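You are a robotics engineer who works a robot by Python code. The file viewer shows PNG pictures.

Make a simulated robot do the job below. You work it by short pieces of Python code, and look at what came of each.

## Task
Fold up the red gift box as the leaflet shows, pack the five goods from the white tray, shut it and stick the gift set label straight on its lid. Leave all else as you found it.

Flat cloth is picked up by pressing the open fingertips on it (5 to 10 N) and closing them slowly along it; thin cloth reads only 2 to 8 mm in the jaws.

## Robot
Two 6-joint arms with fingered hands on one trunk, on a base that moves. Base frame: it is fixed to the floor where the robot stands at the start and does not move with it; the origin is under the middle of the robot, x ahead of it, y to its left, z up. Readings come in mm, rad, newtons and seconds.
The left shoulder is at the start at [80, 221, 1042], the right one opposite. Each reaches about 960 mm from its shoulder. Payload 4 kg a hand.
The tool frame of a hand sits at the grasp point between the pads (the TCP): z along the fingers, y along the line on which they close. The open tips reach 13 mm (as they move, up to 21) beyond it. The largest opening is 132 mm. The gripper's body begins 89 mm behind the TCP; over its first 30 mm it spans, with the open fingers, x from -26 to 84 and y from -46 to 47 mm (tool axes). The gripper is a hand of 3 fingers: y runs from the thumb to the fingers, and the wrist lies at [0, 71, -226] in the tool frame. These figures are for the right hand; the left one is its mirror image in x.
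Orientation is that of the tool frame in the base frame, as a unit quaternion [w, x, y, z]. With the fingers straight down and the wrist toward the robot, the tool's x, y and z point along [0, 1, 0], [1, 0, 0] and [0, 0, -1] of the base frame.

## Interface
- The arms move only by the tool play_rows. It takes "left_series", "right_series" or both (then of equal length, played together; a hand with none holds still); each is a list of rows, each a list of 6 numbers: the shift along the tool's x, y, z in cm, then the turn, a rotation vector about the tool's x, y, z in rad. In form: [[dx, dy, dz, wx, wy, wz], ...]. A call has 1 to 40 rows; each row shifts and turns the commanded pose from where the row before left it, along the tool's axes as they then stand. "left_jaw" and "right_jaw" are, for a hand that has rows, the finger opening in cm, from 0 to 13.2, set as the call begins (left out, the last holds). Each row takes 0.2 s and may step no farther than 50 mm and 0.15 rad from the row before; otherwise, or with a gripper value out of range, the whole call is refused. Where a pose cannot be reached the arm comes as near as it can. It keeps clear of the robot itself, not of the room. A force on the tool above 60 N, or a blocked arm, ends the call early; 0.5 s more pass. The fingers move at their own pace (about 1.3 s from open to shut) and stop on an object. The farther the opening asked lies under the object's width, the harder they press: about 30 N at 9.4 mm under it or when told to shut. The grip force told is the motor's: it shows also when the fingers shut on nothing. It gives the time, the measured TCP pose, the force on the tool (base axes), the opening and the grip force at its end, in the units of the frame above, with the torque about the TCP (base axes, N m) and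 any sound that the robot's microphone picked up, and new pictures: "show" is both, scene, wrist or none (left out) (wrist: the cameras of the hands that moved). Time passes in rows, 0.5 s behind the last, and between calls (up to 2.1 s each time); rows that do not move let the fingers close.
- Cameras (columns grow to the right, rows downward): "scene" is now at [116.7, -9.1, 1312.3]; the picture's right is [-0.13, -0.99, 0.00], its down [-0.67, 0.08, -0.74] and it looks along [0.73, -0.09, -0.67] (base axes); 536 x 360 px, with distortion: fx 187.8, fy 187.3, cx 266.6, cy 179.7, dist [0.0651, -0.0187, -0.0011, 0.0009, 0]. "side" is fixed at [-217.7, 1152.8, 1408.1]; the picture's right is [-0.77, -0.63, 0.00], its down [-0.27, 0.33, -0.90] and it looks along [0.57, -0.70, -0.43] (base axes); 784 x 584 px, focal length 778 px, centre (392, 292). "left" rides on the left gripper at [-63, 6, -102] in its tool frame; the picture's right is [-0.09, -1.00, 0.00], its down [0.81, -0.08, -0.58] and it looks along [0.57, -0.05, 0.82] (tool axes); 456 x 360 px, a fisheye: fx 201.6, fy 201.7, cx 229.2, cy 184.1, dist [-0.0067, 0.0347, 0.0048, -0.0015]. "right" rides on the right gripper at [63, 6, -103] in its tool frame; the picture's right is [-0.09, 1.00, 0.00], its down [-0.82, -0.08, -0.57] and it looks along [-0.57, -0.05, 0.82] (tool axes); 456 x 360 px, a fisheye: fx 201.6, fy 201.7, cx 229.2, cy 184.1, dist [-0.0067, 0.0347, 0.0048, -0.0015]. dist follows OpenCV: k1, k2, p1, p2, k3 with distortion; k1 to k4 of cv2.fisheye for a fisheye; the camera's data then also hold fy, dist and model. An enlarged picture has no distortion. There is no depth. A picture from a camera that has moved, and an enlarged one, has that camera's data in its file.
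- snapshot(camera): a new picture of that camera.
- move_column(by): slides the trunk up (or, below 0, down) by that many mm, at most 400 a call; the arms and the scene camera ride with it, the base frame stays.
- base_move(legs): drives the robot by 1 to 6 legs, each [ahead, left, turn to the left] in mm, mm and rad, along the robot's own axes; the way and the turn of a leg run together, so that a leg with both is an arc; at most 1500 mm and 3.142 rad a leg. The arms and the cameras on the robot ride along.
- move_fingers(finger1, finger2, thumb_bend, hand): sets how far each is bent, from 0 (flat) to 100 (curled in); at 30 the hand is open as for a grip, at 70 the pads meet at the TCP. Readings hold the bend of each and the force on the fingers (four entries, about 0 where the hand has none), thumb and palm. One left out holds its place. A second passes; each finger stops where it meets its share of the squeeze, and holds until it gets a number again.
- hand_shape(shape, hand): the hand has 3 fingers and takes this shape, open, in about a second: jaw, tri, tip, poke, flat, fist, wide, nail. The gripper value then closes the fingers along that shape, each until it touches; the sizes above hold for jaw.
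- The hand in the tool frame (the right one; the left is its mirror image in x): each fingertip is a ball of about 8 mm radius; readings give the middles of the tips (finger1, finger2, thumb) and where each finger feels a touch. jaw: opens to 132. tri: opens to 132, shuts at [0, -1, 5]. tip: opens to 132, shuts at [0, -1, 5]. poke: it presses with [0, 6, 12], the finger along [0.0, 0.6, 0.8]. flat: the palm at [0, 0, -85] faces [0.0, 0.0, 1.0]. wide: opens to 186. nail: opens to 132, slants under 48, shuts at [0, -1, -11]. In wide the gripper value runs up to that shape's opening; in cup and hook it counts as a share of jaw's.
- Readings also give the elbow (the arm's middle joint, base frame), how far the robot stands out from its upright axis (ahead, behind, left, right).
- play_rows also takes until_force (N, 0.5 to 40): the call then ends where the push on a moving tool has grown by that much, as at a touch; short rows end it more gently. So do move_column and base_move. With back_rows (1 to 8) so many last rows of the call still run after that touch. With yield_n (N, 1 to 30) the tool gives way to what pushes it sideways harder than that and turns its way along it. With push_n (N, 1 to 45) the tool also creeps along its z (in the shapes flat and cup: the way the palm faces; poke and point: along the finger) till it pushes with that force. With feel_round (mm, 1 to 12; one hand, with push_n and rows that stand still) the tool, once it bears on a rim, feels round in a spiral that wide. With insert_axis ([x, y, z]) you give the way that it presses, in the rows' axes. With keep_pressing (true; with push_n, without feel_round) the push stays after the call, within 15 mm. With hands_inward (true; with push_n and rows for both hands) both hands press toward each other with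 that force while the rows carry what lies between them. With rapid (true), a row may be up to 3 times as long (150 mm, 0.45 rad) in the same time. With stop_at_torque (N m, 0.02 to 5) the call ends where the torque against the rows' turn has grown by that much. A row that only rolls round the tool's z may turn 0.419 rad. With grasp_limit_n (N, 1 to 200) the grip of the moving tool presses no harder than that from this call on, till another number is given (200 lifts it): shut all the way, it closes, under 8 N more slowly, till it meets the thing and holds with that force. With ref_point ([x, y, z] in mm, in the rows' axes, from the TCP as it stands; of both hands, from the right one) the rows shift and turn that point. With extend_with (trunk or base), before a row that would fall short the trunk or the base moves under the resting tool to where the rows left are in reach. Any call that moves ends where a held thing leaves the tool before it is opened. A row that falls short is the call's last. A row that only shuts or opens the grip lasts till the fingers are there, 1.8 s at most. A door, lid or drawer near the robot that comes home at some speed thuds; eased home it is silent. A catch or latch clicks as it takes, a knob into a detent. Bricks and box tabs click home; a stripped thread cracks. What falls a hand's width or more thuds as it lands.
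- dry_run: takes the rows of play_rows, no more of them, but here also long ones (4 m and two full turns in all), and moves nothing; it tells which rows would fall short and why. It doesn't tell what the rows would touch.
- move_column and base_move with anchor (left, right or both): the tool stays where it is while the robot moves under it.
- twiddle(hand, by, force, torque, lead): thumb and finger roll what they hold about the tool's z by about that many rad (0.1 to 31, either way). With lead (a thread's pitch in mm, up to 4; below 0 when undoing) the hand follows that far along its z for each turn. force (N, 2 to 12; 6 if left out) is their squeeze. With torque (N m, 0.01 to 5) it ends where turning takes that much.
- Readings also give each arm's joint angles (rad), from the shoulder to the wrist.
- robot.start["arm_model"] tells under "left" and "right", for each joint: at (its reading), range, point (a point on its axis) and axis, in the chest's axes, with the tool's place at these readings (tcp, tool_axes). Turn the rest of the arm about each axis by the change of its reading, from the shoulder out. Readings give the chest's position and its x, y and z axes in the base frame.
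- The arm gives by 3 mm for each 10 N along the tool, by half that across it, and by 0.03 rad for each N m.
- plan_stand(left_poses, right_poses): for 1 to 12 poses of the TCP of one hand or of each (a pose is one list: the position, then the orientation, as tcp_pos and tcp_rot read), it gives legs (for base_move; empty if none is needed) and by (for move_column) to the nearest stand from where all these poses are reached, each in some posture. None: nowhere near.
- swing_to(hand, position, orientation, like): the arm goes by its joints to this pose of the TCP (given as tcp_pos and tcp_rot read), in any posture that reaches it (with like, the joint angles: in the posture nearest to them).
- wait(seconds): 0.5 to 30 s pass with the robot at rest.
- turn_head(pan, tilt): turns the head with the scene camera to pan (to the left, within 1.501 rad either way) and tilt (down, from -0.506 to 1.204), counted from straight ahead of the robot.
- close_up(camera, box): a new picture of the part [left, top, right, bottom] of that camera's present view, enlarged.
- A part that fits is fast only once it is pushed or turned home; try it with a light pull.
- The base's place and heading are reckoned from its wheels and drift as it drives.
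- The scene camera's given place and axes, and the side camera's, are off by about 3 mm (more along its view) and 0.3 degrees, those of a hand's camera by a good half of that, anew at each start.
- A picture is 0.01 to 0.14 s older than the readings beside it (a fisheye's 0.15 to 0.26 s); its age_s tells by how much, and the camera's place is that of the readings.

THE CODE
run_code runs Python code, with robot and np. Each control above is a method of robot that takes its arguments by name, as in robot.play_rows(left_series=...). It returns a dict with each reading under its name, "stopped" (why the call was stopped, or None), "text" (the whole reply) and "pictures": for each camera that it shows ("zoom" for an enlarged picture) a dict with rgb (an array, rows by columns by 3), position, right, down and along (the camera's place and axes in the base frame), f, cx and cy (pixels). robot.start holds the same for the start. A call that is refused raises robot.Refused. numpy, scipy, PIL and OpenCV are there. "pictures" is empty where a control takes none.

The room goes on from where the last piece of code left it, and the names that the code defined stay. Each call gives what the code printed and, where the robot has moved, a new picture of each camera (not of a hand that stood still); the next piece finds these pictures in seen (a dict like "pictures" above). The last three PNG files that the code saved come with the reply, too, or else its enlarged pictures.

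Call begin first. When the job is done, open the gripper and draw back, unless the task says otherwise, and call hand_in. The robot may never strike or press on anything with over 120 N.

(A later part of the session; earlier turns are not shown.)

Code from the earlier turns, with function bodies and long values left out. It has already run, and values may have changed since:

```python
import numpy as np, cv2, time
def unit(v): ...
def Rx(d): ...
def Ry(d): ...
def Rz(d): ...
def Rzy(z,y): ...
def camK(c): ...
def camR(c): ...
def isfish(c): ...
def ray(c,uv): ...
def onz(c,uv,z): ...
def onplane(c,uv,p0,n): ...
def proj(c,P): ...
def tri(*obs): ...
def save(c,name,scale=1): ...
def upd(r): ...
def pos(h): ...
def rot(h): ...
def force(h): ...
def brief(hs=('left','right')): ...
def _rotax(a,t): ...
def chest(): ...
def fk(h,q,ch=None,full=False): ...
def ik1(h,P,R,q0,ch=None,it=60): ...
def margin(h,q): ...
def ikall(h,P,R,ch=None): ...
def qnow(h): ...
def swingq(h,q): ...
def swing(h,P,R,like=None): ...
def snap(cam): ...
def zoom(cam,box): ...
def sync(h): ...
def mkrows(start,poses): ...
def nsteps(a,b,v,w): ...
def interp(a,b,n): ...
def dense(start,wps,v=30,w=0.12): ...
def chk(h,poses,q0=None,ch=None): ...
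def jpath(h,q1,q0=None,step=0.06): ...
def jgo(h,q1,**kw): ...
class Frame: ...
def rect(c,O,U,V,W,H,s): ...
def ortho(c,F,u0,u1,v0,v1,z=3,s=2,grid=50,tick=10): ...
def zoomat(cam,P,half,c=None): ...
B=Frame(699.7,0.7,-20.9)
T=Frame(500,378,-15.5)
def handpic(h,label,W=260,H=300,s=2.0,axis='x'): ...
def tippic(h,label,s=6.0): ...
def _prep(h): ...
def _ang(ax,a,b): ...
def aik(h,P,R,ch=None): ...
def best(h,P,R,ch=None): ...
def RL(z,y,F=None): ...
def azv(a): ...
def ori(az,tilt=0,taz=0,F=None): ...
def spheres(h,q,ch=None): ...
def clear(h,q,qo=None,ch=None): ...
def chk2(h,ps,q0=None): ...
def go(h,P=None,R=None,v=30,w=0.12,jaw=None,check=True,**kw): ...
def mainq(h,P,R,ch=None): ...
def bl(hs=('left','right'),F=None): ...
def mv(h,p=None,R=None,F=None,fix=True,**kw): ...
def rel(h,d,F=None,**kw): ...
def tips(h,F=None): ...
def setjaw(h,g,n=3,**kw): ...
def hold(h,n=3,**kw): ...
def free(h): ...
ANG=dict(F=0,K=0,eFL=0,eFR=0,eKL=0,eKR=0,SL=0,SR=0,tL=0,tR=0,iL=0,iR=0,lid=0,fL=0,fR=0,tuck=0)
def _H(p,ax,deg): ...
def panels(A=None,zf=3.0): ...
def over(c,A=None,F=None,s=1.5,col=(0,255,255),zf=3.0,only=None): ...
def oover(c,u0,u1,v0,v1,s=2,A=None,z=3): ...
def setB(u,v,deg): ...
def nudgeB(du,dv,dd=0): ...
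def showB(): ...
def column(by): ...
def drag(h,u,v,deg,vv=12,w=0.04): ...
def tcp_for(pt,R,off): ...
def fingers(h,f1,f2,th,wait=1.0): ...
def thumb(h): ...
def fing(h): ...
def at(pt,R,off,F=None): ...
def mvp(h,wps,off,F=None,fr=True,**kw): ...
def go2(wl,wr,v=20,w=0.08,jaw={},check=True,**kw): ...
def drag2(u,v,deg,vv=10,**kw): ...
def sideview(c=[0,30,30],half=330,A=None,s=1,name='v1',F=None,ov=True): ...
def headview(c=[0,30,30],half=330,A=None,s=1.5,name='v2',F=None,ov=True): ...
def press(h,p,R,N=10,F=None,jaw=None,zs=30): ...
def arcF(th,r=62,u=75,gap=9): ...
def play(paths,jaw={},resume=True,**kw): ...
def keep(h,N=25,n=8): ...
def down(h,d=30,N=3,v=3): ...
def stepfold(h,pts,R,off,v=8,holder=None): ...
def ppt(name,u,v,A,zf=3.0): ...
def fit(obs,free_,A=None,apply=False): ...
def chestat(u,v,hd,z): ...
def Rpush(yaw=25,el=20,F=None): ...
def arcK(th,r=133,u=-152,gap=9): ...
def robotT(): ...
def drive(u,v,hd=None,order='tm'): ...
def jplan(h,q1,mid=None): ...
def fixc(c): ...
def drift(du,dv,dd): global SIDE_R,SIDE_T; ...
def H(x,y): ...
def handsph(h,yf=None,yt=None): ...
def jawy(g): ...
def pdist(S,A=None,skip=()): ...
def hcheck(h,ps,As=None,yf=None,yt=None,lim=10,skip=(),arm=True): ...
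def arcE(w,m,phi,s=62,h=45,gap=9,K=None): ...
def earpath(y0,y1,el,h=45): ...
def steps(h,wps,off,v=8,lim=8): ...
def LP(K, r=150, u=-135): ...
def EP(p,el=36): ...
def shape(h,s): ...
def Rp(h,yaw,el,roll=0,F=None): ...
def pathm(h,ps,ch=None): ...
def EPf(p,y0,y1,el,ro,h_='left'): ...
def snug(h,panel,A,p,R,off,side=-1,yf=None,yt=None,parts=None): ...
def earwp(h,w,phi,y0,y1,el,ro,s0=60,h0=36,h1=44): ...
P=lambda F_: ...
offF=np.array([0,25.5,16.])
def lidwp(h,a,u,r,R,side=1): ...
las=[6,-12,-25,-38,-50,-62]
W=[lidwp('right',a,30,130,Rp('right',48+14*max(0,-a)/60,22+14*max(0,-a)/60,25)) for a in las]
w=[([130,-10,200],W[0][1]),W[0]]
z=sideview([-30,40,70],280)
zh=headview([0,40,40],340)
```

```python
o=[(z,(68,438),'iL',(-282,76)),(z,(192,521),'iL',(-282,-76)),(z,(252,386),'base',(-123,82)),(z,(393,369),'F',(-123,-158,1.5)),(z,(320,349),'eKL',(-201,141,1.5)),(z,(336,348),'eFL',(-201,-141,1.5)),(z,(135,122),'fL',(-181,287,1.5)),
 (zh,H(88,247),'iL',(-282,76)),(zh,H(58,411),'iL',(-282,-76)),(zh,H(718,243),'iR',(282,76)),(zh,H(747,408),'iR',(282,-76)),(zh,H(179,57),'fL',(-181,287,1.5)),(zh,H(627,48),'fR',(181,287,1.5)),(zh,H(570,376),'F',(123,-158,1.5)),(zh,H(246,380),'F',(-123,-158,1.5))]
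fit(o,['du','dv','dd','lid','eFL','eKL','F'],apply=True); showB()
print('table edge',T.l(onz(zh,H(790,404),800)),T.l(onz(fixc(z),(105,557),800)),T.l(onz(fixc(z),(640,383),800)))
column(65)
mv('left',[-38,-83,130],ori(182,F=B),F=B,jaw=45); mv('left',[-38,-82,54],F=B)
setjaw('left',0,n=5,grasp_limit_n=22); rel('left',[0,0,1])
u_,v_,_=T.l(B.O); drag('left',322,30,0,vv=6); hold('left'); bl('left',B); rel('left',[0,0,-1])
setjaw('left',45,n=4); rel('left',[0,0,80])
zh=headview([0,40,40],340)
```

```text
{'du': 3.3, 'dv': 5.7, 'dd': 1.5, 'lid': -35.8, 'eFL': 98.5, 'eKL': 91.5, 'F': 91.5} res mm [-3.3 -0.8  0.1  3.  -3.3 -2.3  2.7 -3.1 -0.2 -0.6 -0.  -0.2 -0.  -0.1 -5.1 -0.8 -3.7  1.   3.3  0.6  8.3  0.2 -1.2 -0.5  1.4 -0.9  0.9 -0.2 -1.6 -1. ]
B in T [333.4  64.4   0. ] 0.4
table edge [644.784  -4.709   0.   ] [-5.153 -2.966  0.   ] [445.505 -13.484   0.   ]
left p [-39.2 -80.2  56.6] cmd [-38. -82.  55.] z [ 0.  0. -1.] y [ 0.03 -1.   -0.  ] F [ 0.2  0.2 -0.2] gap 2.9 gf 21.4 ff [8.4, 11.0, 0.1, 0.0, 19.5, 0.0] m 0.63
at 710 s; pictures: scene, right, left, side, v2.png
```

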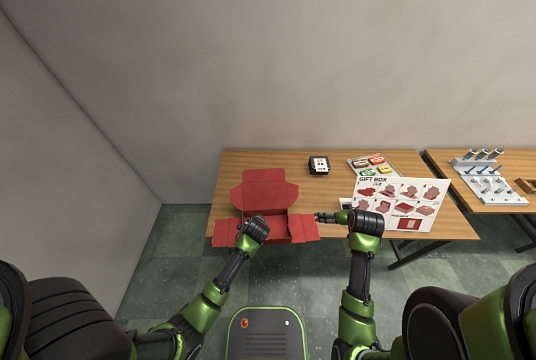

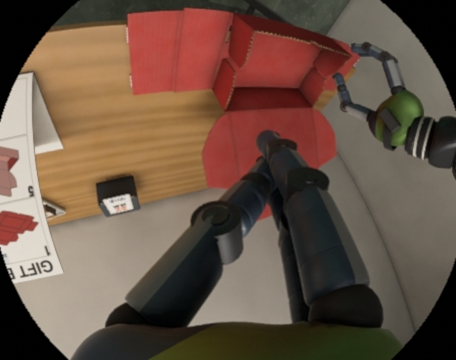

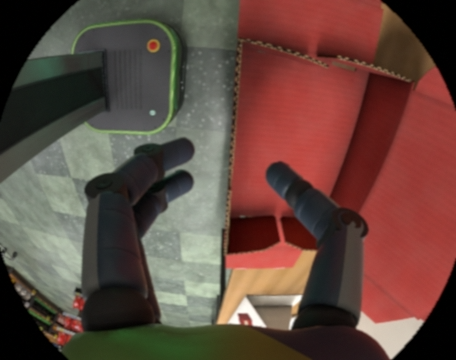

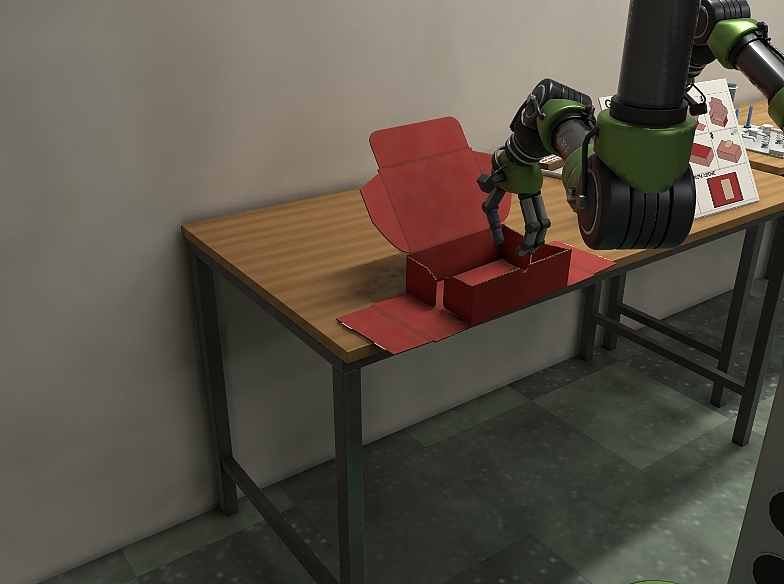

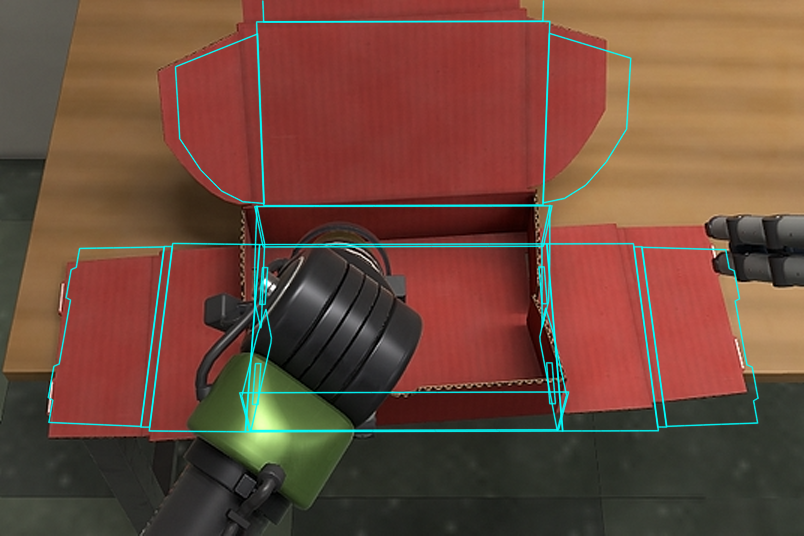

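```python
o=[(zh,H(68,263),'iL',(-282,76)),(zh,H(49,436),'iL',(-282,-76)),(zh,H(704,225),'iR',(282,76)),(zh,H(745,392),'iR',(282,-76)),(zh,H(158,70),'fL',(-181,287,1.5)),(zh,H(606,41),'fR',(181,287,1.5)),(zh,H(564,379),'F',(123,-158,1.5))]
fit(o,['du','dv','dd'],apply=True); showB()
mv('left',[40,-82,130],ori(184,F=B),F=B,jaw=45); mv('left',[40,-82,54],ori(180,F=B),F=B)
setjaw('left',0,n=5,grasp_limit_n=28); rel('left',[0,0,1])
drag('left',320,30,-1.5,vv=4,w=0.02); hold('left'); bl('left',B); rel('left',[0,0,-1])
setjaw('left',45,n=4); rel('left',[0,0,80]); mv('left',[-200,-120,190],ori(215),F=B)
zh=headview([0,40,40],340); z=sideview([-30,40,70],280)
```

```text
{'du': -6.2, 'dv': 5.9, 'dd': 3.6} res mm [-3.  -2.1 -3.7  0.8  3.5 -0.   3.8  0.9 -2.2  1.3  1.  -1.   0.7 -2.9]
B in T [315.8  35.9   0. ] 3.6
left p [ 38.5 -81.8  53.7] cmd [ 40. -82.  55.] z [-0. -0. -1.] y [-0. -1.  0.] F [-0.2  0.2 -0.1] gap 1.1 gf 27.9 ff [13.5, 12.2, 0.0, 0.1, 25.5, 0.1] m 0.73
at 725 s; pictures: scene, left, side, v2.png, v1.png
```

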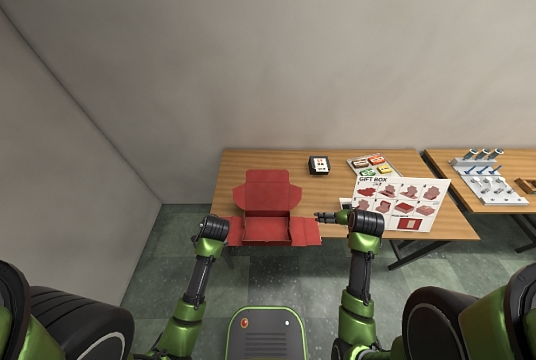

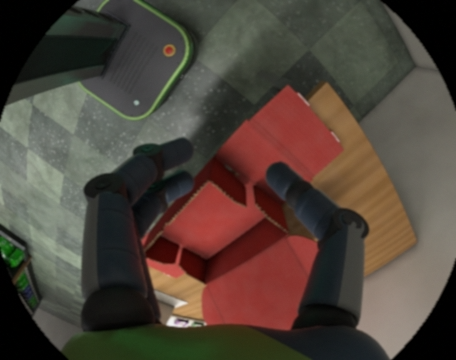

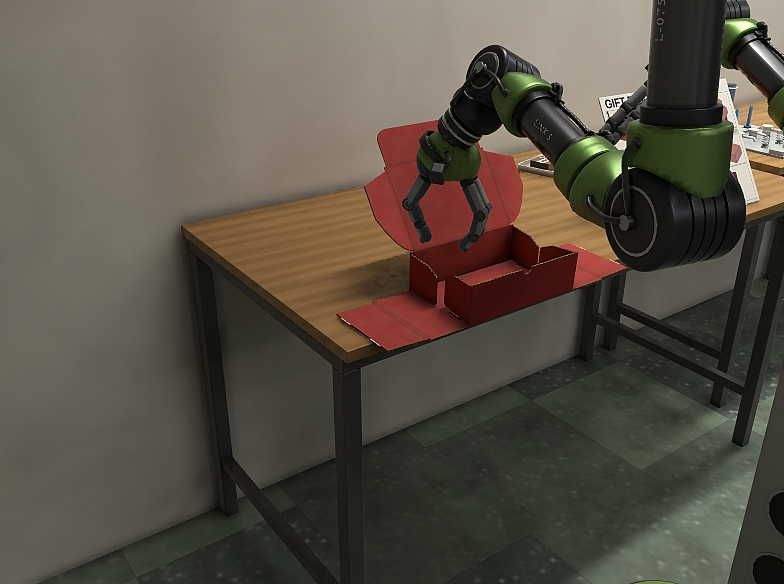

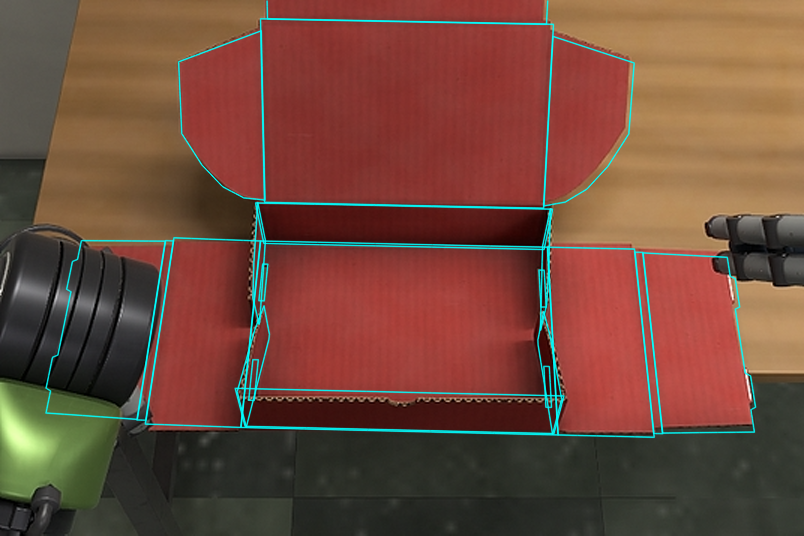

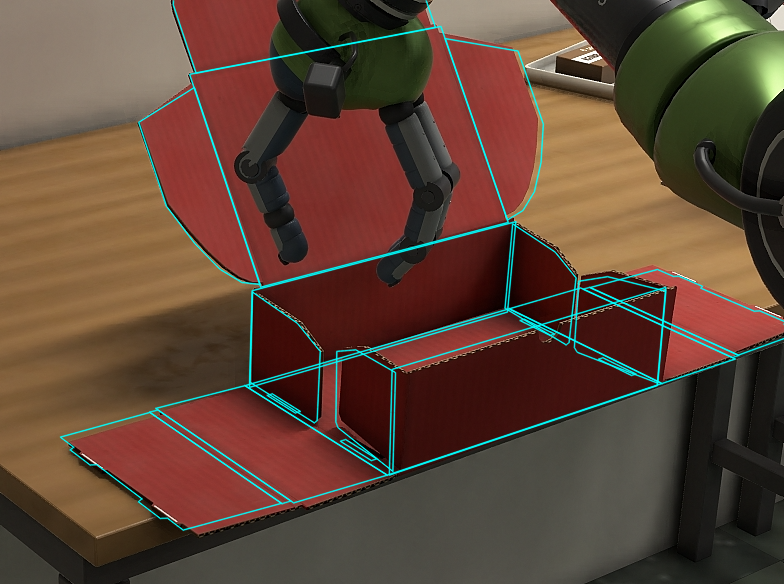

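```python
nudgeB(0,-1,0.8); ANG.update(F=85,SR=1.5,SL=1.5)
Rh=ori(200,F=B)@Ry(14); print((B.M.T@Rh)[:,2])
hcheck('left',[(B.w([-50,3,z_]),Rh) for z_ in(140,80,18)],lim=20,yf=22,yt=-24)
mv('left',[-70,3,140],Rh,F=B,jaw=30); mv('left',[-54,3,36],F=B); down('left',26,4); keep('left',26); print(tips('left',B))
mv('right',[230,-150,170],ori(160,20,0),F=B); shape('right','jaw'); fingers('right',60,60,10); off=fing('right')
Rf=ori(178,30,0,B)
w=[([85,-130,70],Rf),(arcF(75,r=58,u=85),Rf),(arcF(95,r=58,u=85),Rf)]
print(mvp('right',w,off,B,dry=True)); mvp('right',w[:2],off,B,v=20); steps('right',[(95,w[2])],off,lim=5)
mvp('right',[w[1],w[0]],off,B,fr=False,v=15)
def arcS(th,m=1,r=60,v=-60,gap=9):
    t=np.radians(th); return np.array([m*(126+r*np.cos(t)+gap*np.sin(t)),v,1.5+r*np.sin(t)-gap*np.cos(t)])
ths=[0,15,30,45,62]
W=[(snug('right','SR',dict(SR=t),arcS(t,v=-62),Rf,off,parts=['fing']),Rf) for t in ths]; print(np.array([p for p,_ in W]).round())
hcheck('right',[at(*w_,off,B) for w_ in W],[dict(SR=t,F=90) for t in ths],lim=15,arm=False)
print(mvp('right',[([185,-130,60],Rf),([185,-120,-28],Rf)]+W,off,B,dry=True))
z=sideview([0,0,50],280)
```

```text
[ 0.227  0.083 -0.97 ]
  near: {'base': (-1, 'fingtip', 2), 'table': (2, 'fingtip', 2)}
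stopped: stopped in row 8 (left hand): the force on the tool changed by as much as was asked; the commanded pose now li
left p [-53.8   4.9  21.8] cmd [-53.8   4.9  21.8] z [ 0.22  0.07 -0.97] y [ 0.34 -0.94  0.01] F [-4.7 -4.9 21.3] gap 28.8 gf 0.1 ff [28.0, 0.0, 0.0, 0.0, 0.0, 0.0] m 0.87
[[-55.939 -19.01   14.384]
 [-33.431 -12.284  19.944]
 [-60.886  27.417  17.551]]
{'e': 0.0, 'm': 0.42, 'jump': 0.2, 'arm': 77, 'room': 159, 'q': array([-0.6 , -0.31,  0.  ,  1.66, -1.27, -0.62, -1.67])}
95 F [0.2 0.2 0.1] [0.0, 0.1, 0.0, 0.0, 0.1, 0.0] at [ 88.2 -86.7  60.3] | other [-7.2 -1.4 25.3]
[[186. -62. -18.]
 [190. -62.  -4.]
 [190. -62.  11.]
 [186. -62.  27.]
 [175. -62.  43.]]
  near: {'SR': (0, 'fing1', 4), 'tR': (4, 'fing1', 0), 'iR': (-4, 'thumb2', 4)}
{'e': 0.0, 'm': 0.63, 'jump': 0.26, 'arm': 114, 'room': 81, 'q': array([-0.21, -0.33,  0.  ,  1.62, -1.23, -0.24, -1.82])}
at 745 s; pictures: scene, right, left, side, v1.png
```

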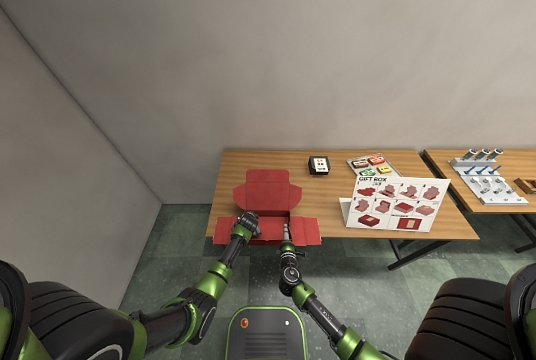

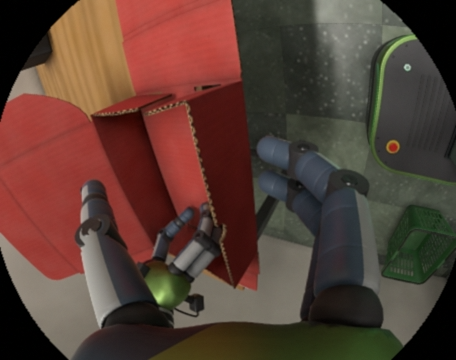

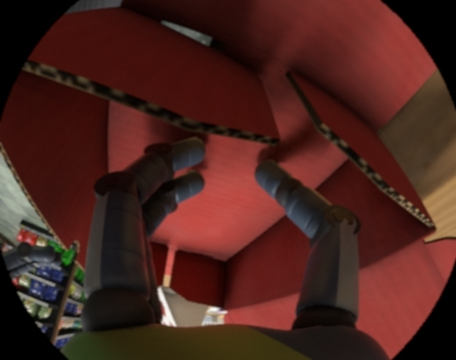

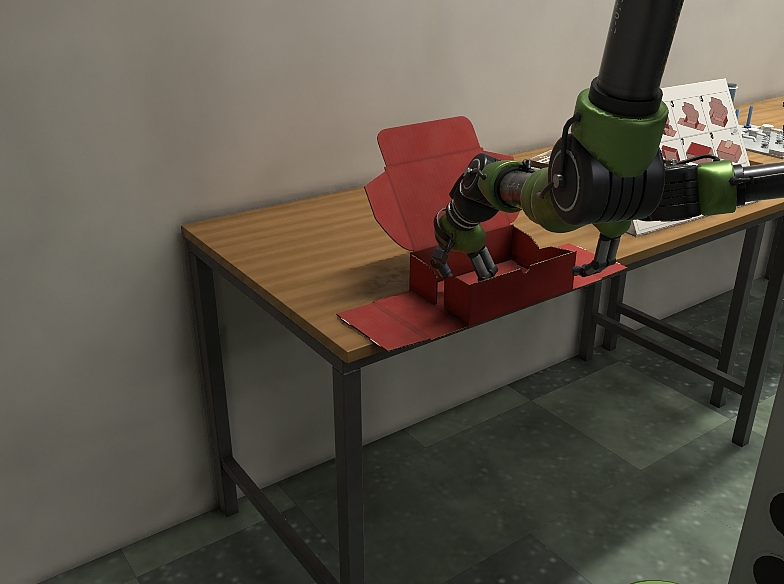

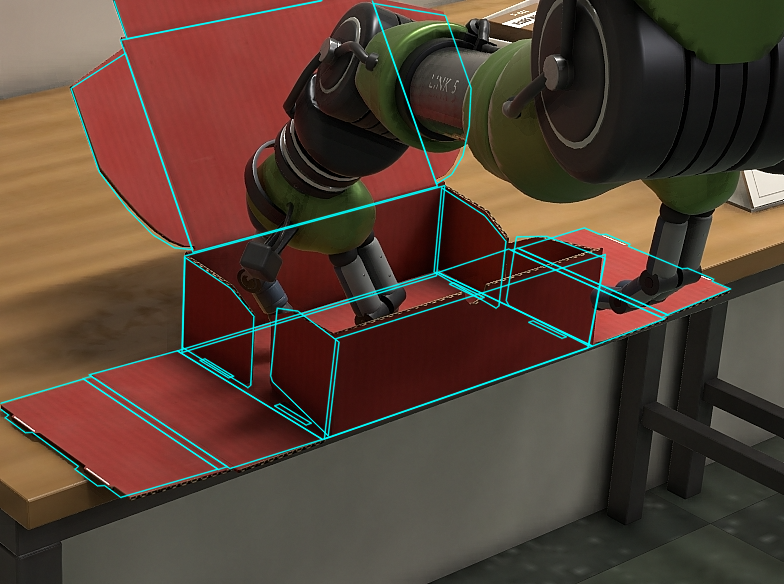

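```python
ANG['F']=88
sync('left'); rel('left',[0,0,10]); mv('left',[-54,5,31],ori(200,F=B)@Ry(12)@Rx(-4.5),F=B); down('left',18,4); keep('left',26); print(tips('left',B))
Rf=ori(184,26,0,B); ths=[0,15,30,45,59]
W=[(snug('right','SR',dict(SR=t),arcS(t,v=-63,r=56),Rf,off,parts=['fing']),Rf) for t in ths]; print(np.array([p for p,_ in W]).round())
hcheck('right',[at(*w_,off,B) for w_ in W],[dict(SR=t) for t in ths],lim=15,arm=False)
w=[([182,-135,60],Rf),([182,-125,-32],Rf),([182,-63,-32],Rf)]; print(mvp('right',w+W,off,B,dry=True))
mvp('right',w,off,B,v=18); print(tips('right',B))
ok=steps('right',list(zip(ths,W)),off,lim=6)
zh0=headview([100,0,40],240,A=dict(SR=57),name='v0')
mvp('right',[W[3],W[2],W[1],(W[1][0]+[10,-50,-8],Rf),([230,-170,120],Rf)],off,B,fr=False,v=12)
z=sideview([100,0,50],240,A=dict(SR=27))
```

```text
stopped: stopped in row 3 (left hand): the force on the tool changed by as much as was asked; the commanded pose now li
left p [-51.    6.3  16.5] cmd [-51.    6.3  16.5] z [ 0.22  0.01 -0.97] y [ 0.33 -0.94  0.06] F [-5.8 -0.4 19.1] gap 31.0 gf 4.1 ff [8.4, 0.0, 0.1, 0.0, 13.7, 0.1] m 0.81
[[-53.474 -18.577  11.47 ]
 [-33.343  -7.064  16.063]
 [-56.548  24.708  13.54 ]]
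[[182. -63. -20.]
 [186. -63.  -5.]
 [186. -63.  10.]
 [182. -63.  25.]
 [174. -63.  38.]]
  near: {'F': (13, 'box', 0), 'eFR': (14, 'box', 0), 'SR': (0, 'fing2', 4), 'tR': (4, 'fing1', 0), 'iR': (7, 'thumb2', 4)}
{'e': 0.0, 'm': 0.56, 'jump': 0.47, 'arm': 118, 'room': 67, 'q': array([-0.19, -0.31,  0.  ,  1.63, -0.68, -0.22, -2.44])}
[[191.547 -61.778 -31.018]
 [167.505 -63.714 -30.762]
 [171.867  38.436  32.927]]
0 F [ 0.  -0.  -0.2] [0.0, 0.0, 0.0, 0.0, 0.0, 0.0] at [180.2 -64.2 -19. ] | other [-5.6  0.3 25.4]
(resume after held-stop) 15 F [-1.  -2.1 -2.7] [0.0, 2.2, 0.1, 0.0, 0.0, 0.0] at [186.4 -63.   -5.3] | other [-5.8 -0.8 25.3]
30 F [ 1.6 -2.1 -2.6] [0.1, 2.5, 0.1, 0.0, 0.0, 0.1] at [187.9 -64.1   8.9] | other [-2.4  0.5 26. ]
45 F [ 2.2 -2.9 -3.3] [0.0, 4.0, 0.0, 0.0, 0.0, 0.0] at [183.1 -64.   22.7] | other [-1.4  1.9 25.7]
59 F [ 2.2 -0.6  0. ] [0.0, 4.2, 0.0, 0.0, 0.8, 0.0] at [176.  -62.5  35.8] | other [-1.6  1.7 25.9]
Traceback (most recent call last):
  File "code93", line 10, in <module>
    mvp('right',[W[3],W[2],W[1],(W[1][0]+[10,-50,-8],Rf),([230,-170,120],Rf)],off,B,fr=False,v=12)
    ~~~^^^^^^^^^^^^^^^^^^^^^^^^^^^^^^^^^^^^^^^^^^^^^^^^^^^^^^^^^^^^^^^^^^^^^^^^^^^^^^^^^^^^^^^^^^^
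Exception: bad path {'e': 0.569, 'm': 0.0, 'jump': 0.37, 'arm': 161, 'room': 90, 'q': array([ 0.08, -0.65,  0.  ,  2.11,  0.34, -0.33, -3.  ])}
at 765 s; pictures: scene, right, left, side, v0.png
```

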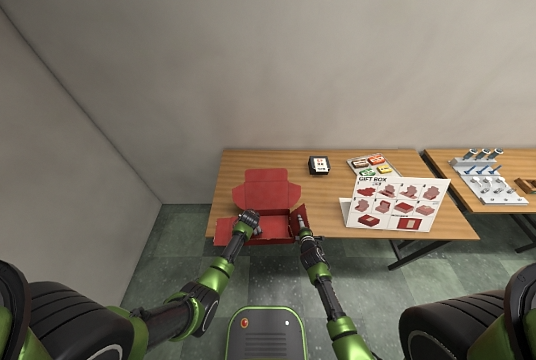

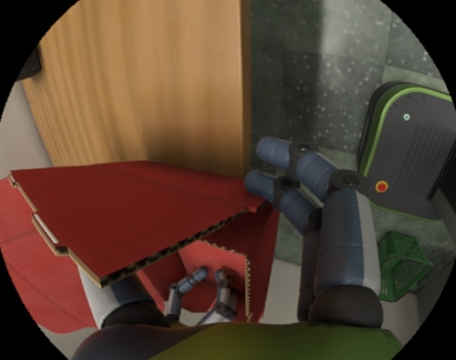

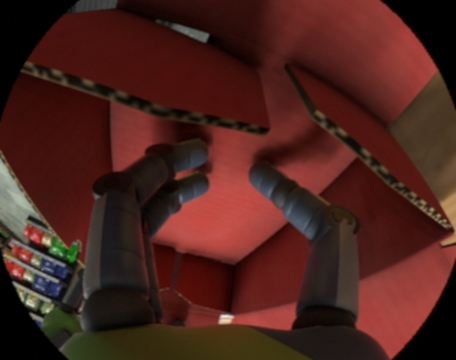

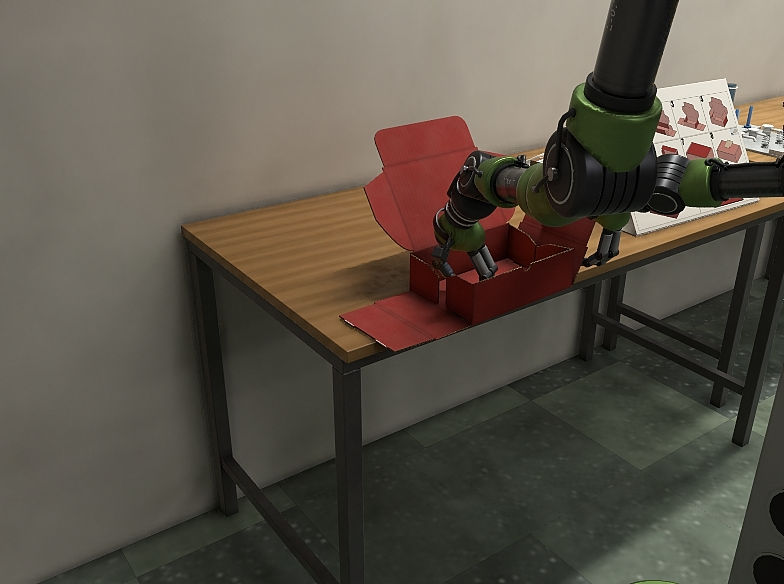

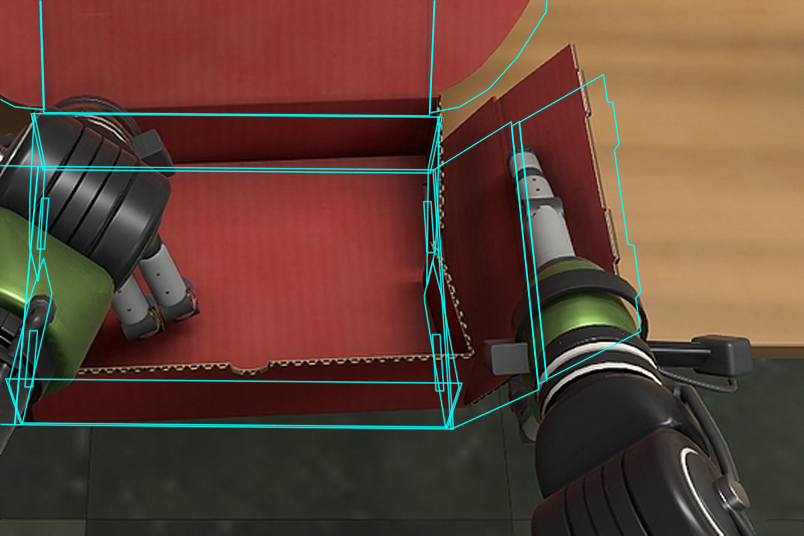

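```python
mvp('right',[W[3],W[2],(W[1][0]+[6,0,0],Rf),(W[1][0]+[6,-55,-5],ori(175,26,0,B)),([200,-165,120],ori(160,20,0,B))],off,B,fr=False,v=12)
z=sideview([30,0,50],280,A=dict(SR=30)); zh=headview([20,30,40],340,A=dict(SR=30))
```

```text
(resume after held-stop)
at 771 s; pictures: scene, right, side, v1.png, v2.png
```

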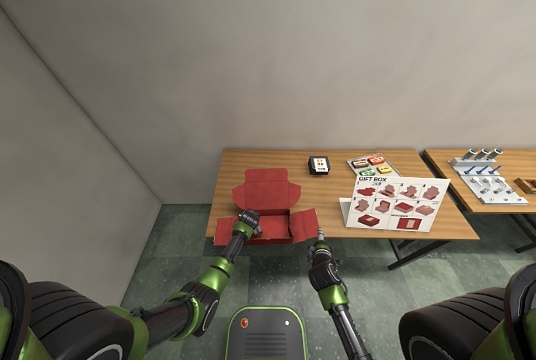

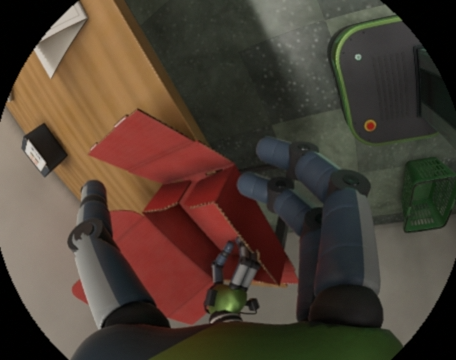

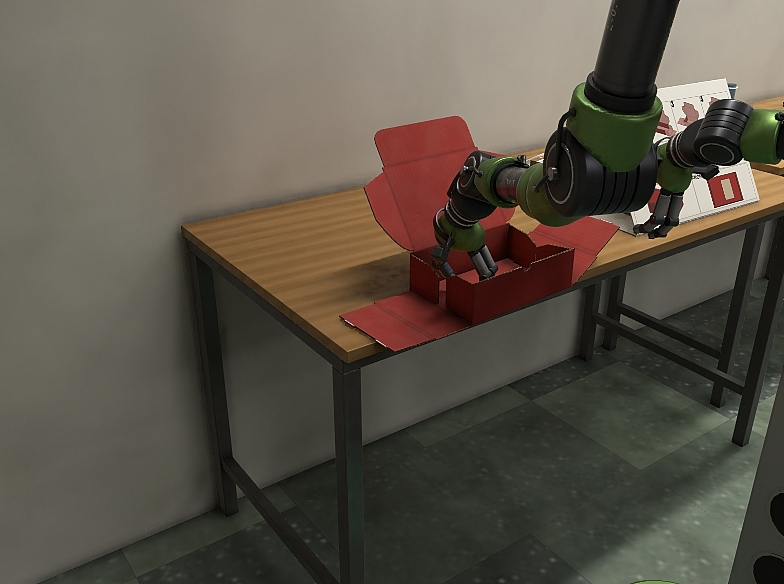

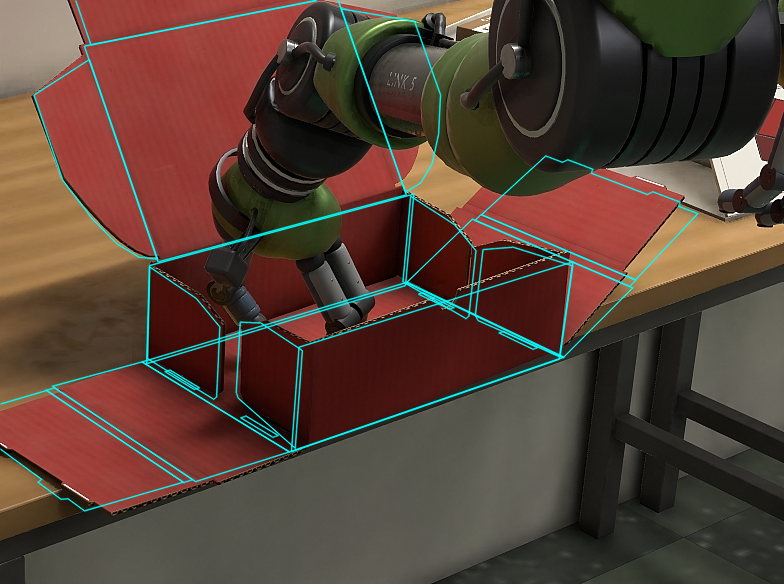

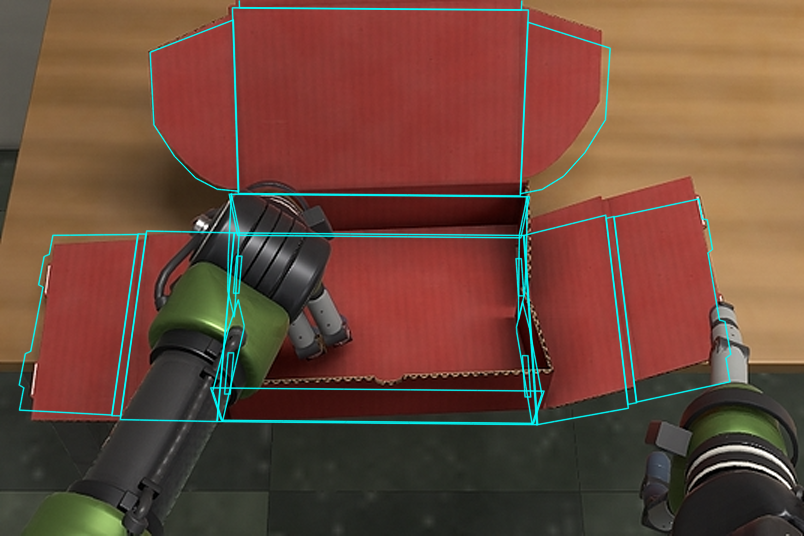

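```python
o=[(zh,H(57,244),'iL',(-282,76)),(zh,H(32,419),'iL',(-282,-76)),(zh,H(691,177),'iR',(282,76)),(zh,H(150,50),'fL',(-181,287,1.5)),(zh,H(601,31),'fR',(181,287,1.5)),(zh,H(550,371),'F',(123,-158,1.5)),(zh,H(527,183),'K',(123,158,1.5)),(zh,H(546,407),'base',(126,-82)),
 (z,(111,513),'iL',(-282,-76)),(z,(683,197),'iR',(282,-76)),(z,(305,346),'F',(-123,-158,1.5)),(z,(570,253),'F',(123,-158,1.5)),(z,(152,264),'K',(-123,158,1.5)),(z,(32,95),'fL',(-181,287,1.5))]
fit(o,['du','dv','dd','SR','F','K','lid'],dict(SR=29),apply=True); showB()
lib = r'''
def snugd(h,panel,A,p,R,off,d,yf=None,yt=None):
    """slide from 40 mm back along direction d until the hand touches the panel"""
    Hs,N=handsph(h,yf,yt); d=unit(d); p=np.array(p,float)-d*40; others=[k for k in panels(A) if k!=panel]
    for i in range(60):
        P=B.w(p)-R@off; S=np.c_[B.l(P+Hs[:,:3]@R.T),Hs[:,3]]; g=pdist(S,A,others)[panel][0]
        if g<0.3: break
        p=p+d*g
    return p
def sweepwp(h,S,t,i,R,jaw,r=58,v=0):
    m='R' if h=='right' else 'L'; sg=1 if m=='R' else -1; A={'S'+m:S,'t'+m:t,'i'+m:i}; yf,yt=jawy(jaw); off=np.array([0,yf,5.])
    if S+t+i<85:
        tip=ppt('i'+m,sg*282,v,A,0); p=snugd(h,'i'+m,A,tip+[sg*8,0,-24],R,off,[-sg,0,0],yf,yt)
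    else: p=snug(h,'i'+m,A,ppt('i'+m,sg*(209+r),v,A,-8),R,off,yf=yf,yt=yt)
    return p,off,A
'''
open('lib22.py','w').write(lib); exec(lib)
states=[(29,0,0,132),(42,6,6,132),(56,11,11,132),(72,13,13,132),(88,14,14,132),(88,14,14,90),(90,25,25,90),(90,35,35,90),(90,45,45,90),(90,55,55,90),(90,62,62,90),(90,67,67,90)]
for az,tl in((90,20),(90,12),(100,15)):
    R=ori(az,tl,0,B); out=[sweepwp('right',S,t,i,R,j) for S,t,i,j in states]; ps=[at(p,R,o_,B) for p,o_,A in out]
    m,Q=pathm('right',ps); print(az,tl,m,'arm clear',None if Q is None else np.min([clear('right',q) for q in Q],0))
    hcheck('right',ps[:5],[A for _,_,A in out[:5]],*jawy(132),lim=15,arm=False); hcheck('right',ps[5:],[A for _,_,A in out[5:]],*jawy(90),lim=15,arm=False)
print(np.array([p for p,_,_ in out]).round())
```

```text
{'du': 5.5, 'dv': 5.6, 'dd': 2.8, 'SR': 32.7, 'F': 90.9, 'K': 91.4, 'lid': -37.5} res mm [-3.5 -0.4 -2.4  0.9  2.2 -1.5 -1.3  1.5  2.  -0.3  3.6  0.9  2.2 -0.7  1.7  1.9 -3.9 -1.   0.4 -0.4  2.  -2.6 -2.3 -0.6 -1.4 -0.  -1.3  2.3]
B in T [325.5  34.5   0. ] 2.1
90 20 0.39 arm clear [24.235 77.114]
  near: {'iR': (0, 'fingtip', 4)}
  near: {'iR': (0, 'fingtip', 4)}
90 12 0.3 arm clear [27.419 65.499]
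  near: {'iR': (0, 'fingtip', 4)}
  near: {'iR': (0, 'fingtip', 4)}
100 15 0.44 arm clear [25.114 60.66 ]
  near: {'iR': (0, 'fingtip', 4)}
  near: {'iR': (0, 'fingtip', 1)}
[[273.   0.  52.]
 [241.   0.  92.]
 [198.   0. 118.]
 [153.   0. 140.]
 [111.   0. 141.]
 [111.   0. 141.]
 [ 85.   0. 129.]
 [ 71.   0. 114.]
 [ 63.   0.  95.]
 [ 61.   0.  74.]
 [ 64.   0.  59.]
 [ 68.   0.  50.]]
at 771 s; pictures: none, as the robot has not moved
```

```python
Rs=ori(92,16,0,B); J=96
states=[(31,0,0),(42,6,6),(56,11,11),(72,13,13),(88,14,14),(90,25,25),(90,35,35),(90,45,45),(90,55,55),(90,62,62),(90,67,67)]
out=[sweepwp('right',S,t,i,Rs,J) for S,t,i in states]; offS=out[0][1]; W=[(p,Rs) for p,_,_ in out]; print(np.array([p for p,_,_ in out]).round())
hcheck('right',[at(p,Rs,offS,B) for p,_,_ in out],[A for _,_,A in out],*jawy(J),lim=15,arm=False)
shape('right','jaw')
mv('right',[260,-150,190],ori(120,16,0,B),F=B,jaw=J)
p0=W[0][0]+[12,0,0]
w=[(p0+[0,-40,110],Rs),(p0,Rs)]; print(mvp('right',w+W,offS,B,dry=True))
mvp('right',w,offS,B,v=20); print(T.l(B.w(tips('right',B))))
ok=steps('right',list(zip(states,W))[1:5],offS,lim=6)
z=sideview([90,0,70],240,A=out[4][2]); zh=headview([100,0,60],240,A=out[4][2])
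```

```text
[[276.   0.  57.]
 [247.   0.  92.]
 [203.   0. 118.]
 [157.   0. 140.]
 [111.   0. 141.]
 [ 86.   0. 130.]
 [ 72.   0. 115.]
 [ 63.   0.  95.]
 [ 61.   0.  74.]
 [ 65.   0.  59.]
 [ 69.   0.  49.]]
  near: {'iR': (0, 'fingtip', 9)}
{'e': 0.0, 'm': 0.37, 'jump': 0.1, 'arm': 29, 'room': 70, 'q': array([-0.39,  0.13,  0.  ,  1.32, -0.76, -1.48, -1.07])}
[[611.512  35.647  53.893]
 [609.61   58.845  60.884]
 [724.051  54.609  59.873]]
(42, 6, 6) F [ 0.3 -0.4 -0.1] [0.0, 0.5, 0.0, 0.1, 0.1, 0.1] at [246.4   0.7  92.1] | other [-1.7  1.  26.7]
(56, 11, 11) F [ 0.6 -0.  -0.4] [0.1, 0.6, 0.0, 0.1, 0.1, 0.0] at [201.8   2.6 119. ] | other [-1.3  1.7 27.2]
(72, 13, 13) F [ 0.8  0.2 -0.5] [0.5, 0.0, 0.1, 0.0, 0.1, 0.0] at [152.9   1.5 140.7] | other [-1.6  1.1 25.3]
(88, 14, 14) F [ 1.7 -0.5  0.5] [1.8, 0.0, 0.0, 0.0, 0.0, 0.0] at [111.    2.8 140.5] | other [-1.4  0.8 26.5]
at 788 s; pictures: scene, right, side, v1.png, v2.png
```

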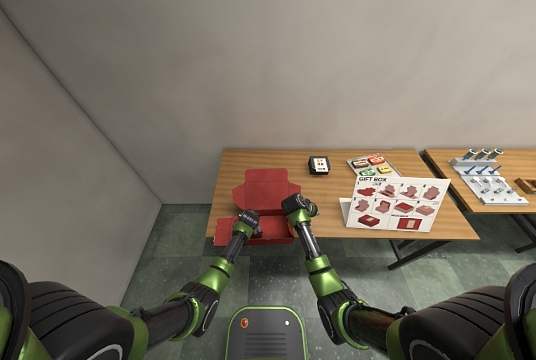

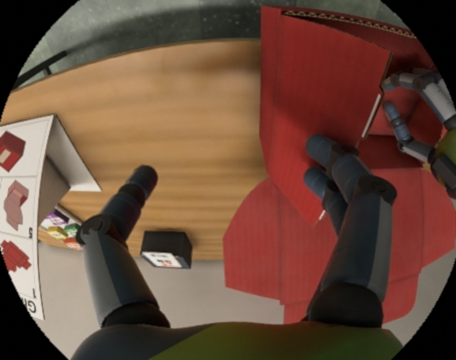

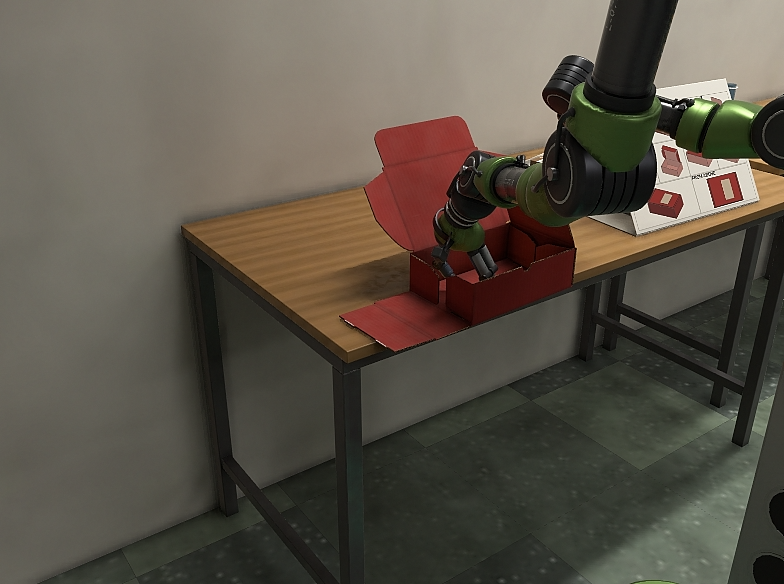

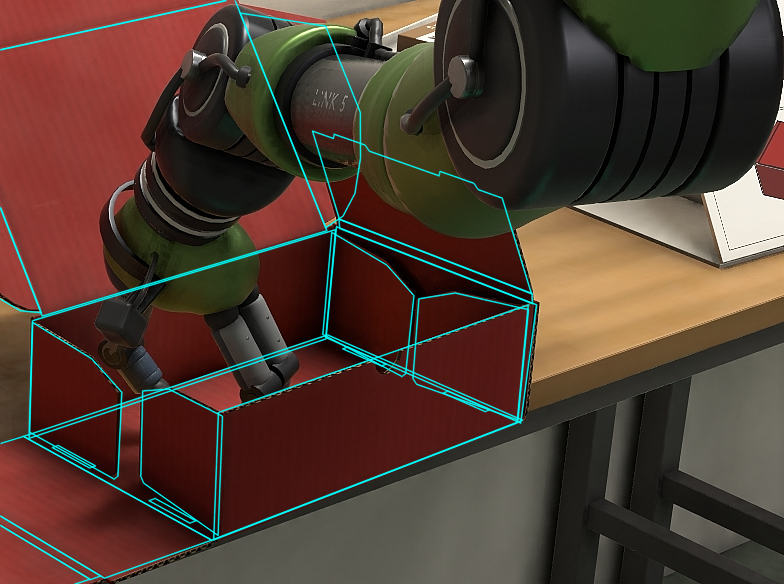

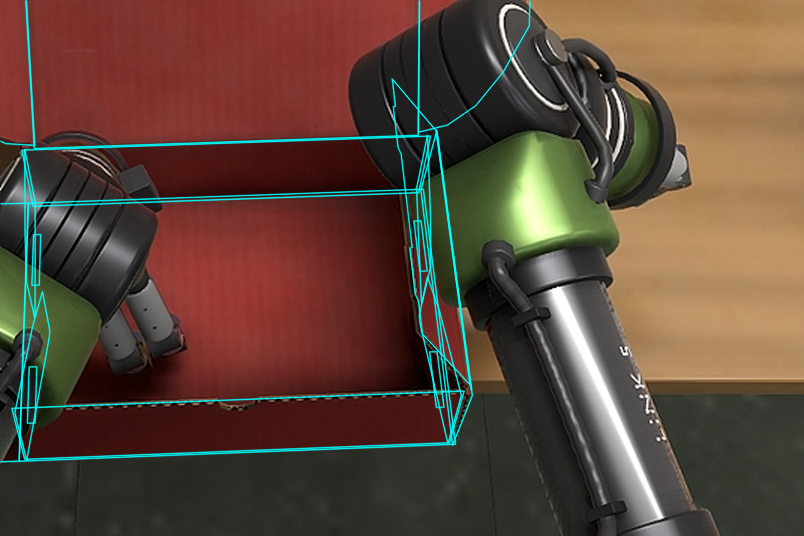

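```python
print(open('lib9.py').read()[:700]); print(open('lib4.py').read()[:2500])
A=dict(SR=88,tR=14,iR=14)
sideview([30,0,50],260,A); headview([30,0,50],260,A); bl(F=B)
```

```text
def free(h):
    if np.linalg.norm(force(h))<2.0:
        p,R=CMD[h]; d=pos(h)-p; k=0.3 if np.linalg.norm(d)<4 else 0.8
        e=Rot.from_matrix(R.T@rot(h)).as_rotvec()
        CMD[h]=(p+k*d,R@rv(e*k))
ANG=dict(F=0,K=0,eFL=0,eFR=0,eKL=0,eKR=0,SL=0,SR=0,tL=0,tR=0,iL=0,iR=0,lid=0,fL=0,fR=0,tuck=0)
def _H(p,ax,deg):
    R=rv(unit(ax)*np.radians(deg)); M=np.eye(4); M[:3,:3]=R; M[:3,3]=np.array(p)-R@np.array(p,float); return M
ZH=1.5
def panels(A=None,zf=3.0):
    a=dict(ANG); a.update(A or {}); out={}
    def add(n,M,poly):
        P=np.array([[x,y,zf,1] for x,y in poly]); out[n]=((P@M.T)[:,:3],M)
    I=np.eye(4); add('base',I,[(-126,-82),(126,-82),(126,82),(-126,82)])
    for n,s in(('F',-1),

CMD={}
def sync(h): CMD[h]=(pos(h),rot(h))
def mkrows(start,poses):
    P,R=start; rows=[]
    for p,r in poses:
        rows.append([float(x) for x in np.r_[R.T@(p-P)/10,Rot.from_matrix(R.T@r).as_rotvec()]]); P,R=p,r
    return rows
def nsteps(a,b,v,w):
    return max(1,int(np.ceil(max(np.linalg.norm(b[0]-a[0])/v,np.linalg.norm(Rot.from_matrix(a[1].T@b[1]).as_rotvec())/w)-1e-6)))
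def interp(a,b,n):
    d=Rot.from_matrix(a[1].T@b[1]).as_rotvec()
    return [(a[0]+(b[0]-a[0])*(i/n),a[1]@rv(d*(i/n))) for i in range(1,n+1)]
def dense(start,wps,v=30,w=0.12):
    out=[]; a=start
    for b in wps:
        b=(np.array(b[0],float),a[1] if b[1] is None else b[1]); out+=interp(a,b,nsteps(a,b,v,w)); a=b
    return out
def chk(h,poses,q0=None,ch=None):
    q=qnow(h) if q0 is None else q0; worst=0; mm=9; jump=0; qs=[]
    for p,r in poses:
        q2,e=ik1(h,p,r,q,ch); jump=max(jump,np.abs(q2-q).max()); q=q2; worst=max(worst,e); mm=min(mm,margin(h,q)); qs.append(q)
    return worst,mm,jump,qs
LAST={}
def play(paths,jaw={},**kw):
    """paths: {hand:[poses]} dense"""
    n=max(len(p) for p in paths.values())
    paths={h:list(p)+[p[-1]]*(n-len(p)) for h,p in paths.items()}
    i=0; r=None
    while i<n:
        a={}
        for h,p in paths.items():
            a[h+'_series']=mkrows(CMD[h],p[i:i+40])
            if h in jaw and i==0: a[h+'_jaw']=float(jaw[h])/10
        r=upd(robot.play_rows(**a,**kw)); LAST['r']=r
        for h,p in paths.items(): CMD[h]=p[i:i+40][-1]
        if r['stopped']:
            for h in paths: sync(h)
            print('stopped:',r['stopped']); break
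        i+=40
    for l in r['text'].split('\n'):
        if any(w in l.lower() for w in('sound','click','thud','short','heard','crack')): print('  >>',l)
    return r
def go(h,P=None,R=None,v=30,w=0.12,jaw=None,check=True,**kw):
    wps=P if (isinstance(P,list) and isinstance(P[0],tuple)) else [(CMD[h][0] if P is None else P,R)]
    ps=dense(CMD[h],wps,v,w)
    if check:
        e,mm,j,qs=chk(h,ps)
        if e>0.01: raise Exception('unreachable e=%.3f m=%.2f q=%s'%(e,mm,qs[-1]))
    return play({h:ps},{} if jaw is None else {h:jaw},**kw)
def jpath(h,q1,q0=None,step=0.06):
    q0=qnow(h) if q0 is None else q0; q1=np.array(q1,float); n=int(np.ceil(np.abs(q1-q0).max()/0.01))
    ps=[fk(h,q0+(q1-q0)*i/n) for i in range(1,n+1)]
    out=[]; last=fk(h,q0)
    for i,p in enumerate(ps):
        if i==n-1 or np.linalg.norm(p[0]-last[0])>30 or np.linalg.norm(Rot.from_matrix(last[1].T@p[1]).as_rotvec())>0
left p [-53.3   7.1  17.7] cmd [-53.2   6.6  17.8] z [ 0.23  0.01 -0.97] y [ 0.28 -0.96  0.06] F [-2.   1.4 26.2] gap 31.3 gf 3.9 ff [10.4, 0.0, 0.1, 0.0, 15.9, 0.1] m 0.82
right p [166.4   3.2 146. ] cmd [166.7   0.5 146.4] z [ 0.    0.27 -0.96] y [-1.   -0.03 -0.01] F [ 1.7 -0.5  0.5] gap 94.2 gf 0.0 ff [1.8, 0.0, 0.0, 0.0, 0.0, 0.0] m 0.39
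at 788 s; pictures: v1.png, v2.png
```

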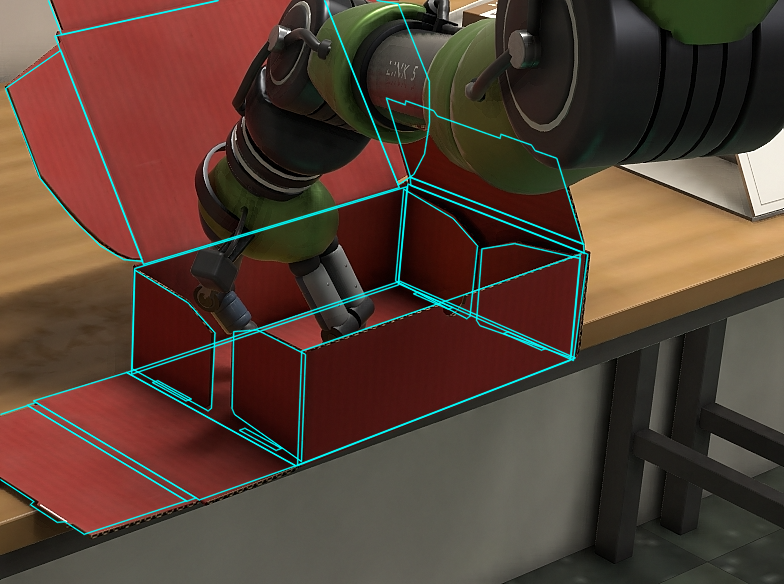

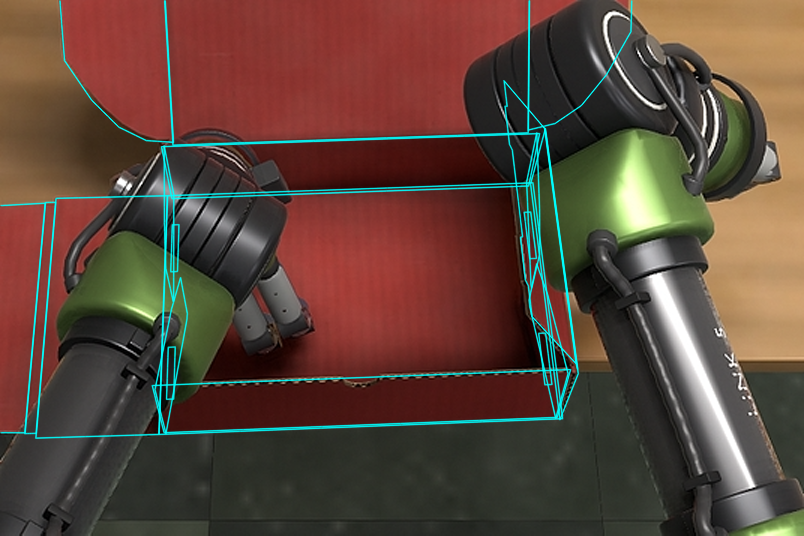

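```python
ok=steps('right',list(zip(states,W))[5:8],offS,lim=7)
A=dict(SR=90,tR=45,iR=45)
sideview([60,0,60],200,A); headview([60,0,60],200,A); bl(F=B)
```

```text
(90, 25, 25) F [2.3 0.2 1. ] [2.2, 0.0, 0.0, 0.0, 0.1, 0.0] at [ 84.9   3.  130.2] | other [-1.1  2.1 26.5]
(90, 35, 35) F [ 1.  -0.1  1.2] [1.7, 0.0, 0.1, 0.1, 0.1, 0.0] at [ 69.4   1.9 116.3] | other [-1.3  2.2 26.1]
(90, 45, 45) F [ 0.4 -0.1  1.9] [1.6, 0.0, 0.1, 0.1, 0.0, 0.0] at [62.5  2.7 96. ] | other [-1.1  1.4 25.9]
left p [-53.3   7.1  17.7] cmd [-53.2   6.6  17.8] z [ 0.23  0.01 -0.97] y [ 0.28 -0.96  0.06] F [-1.4  1.3 26.6] gap 31.3 gf 3.7 ff [10.4, 0.0, 0.0, 0.0, 15.7, 0.0] m 0.82
right p [118.    3.1 101.2] cmd [118.5   0.5 100.6] z [-0.    0.27 -0.96] y [-1.   -0.03 -0.01] F [ 0.4 -0.1  1.9] gap 94.3 gf 0.0 ff [1.6, 0.0, 0.1, 0.1, 0.0, 0.0] m 0.41
at 794 s; pictures: scene, right, side, v1.png, v2.png
```

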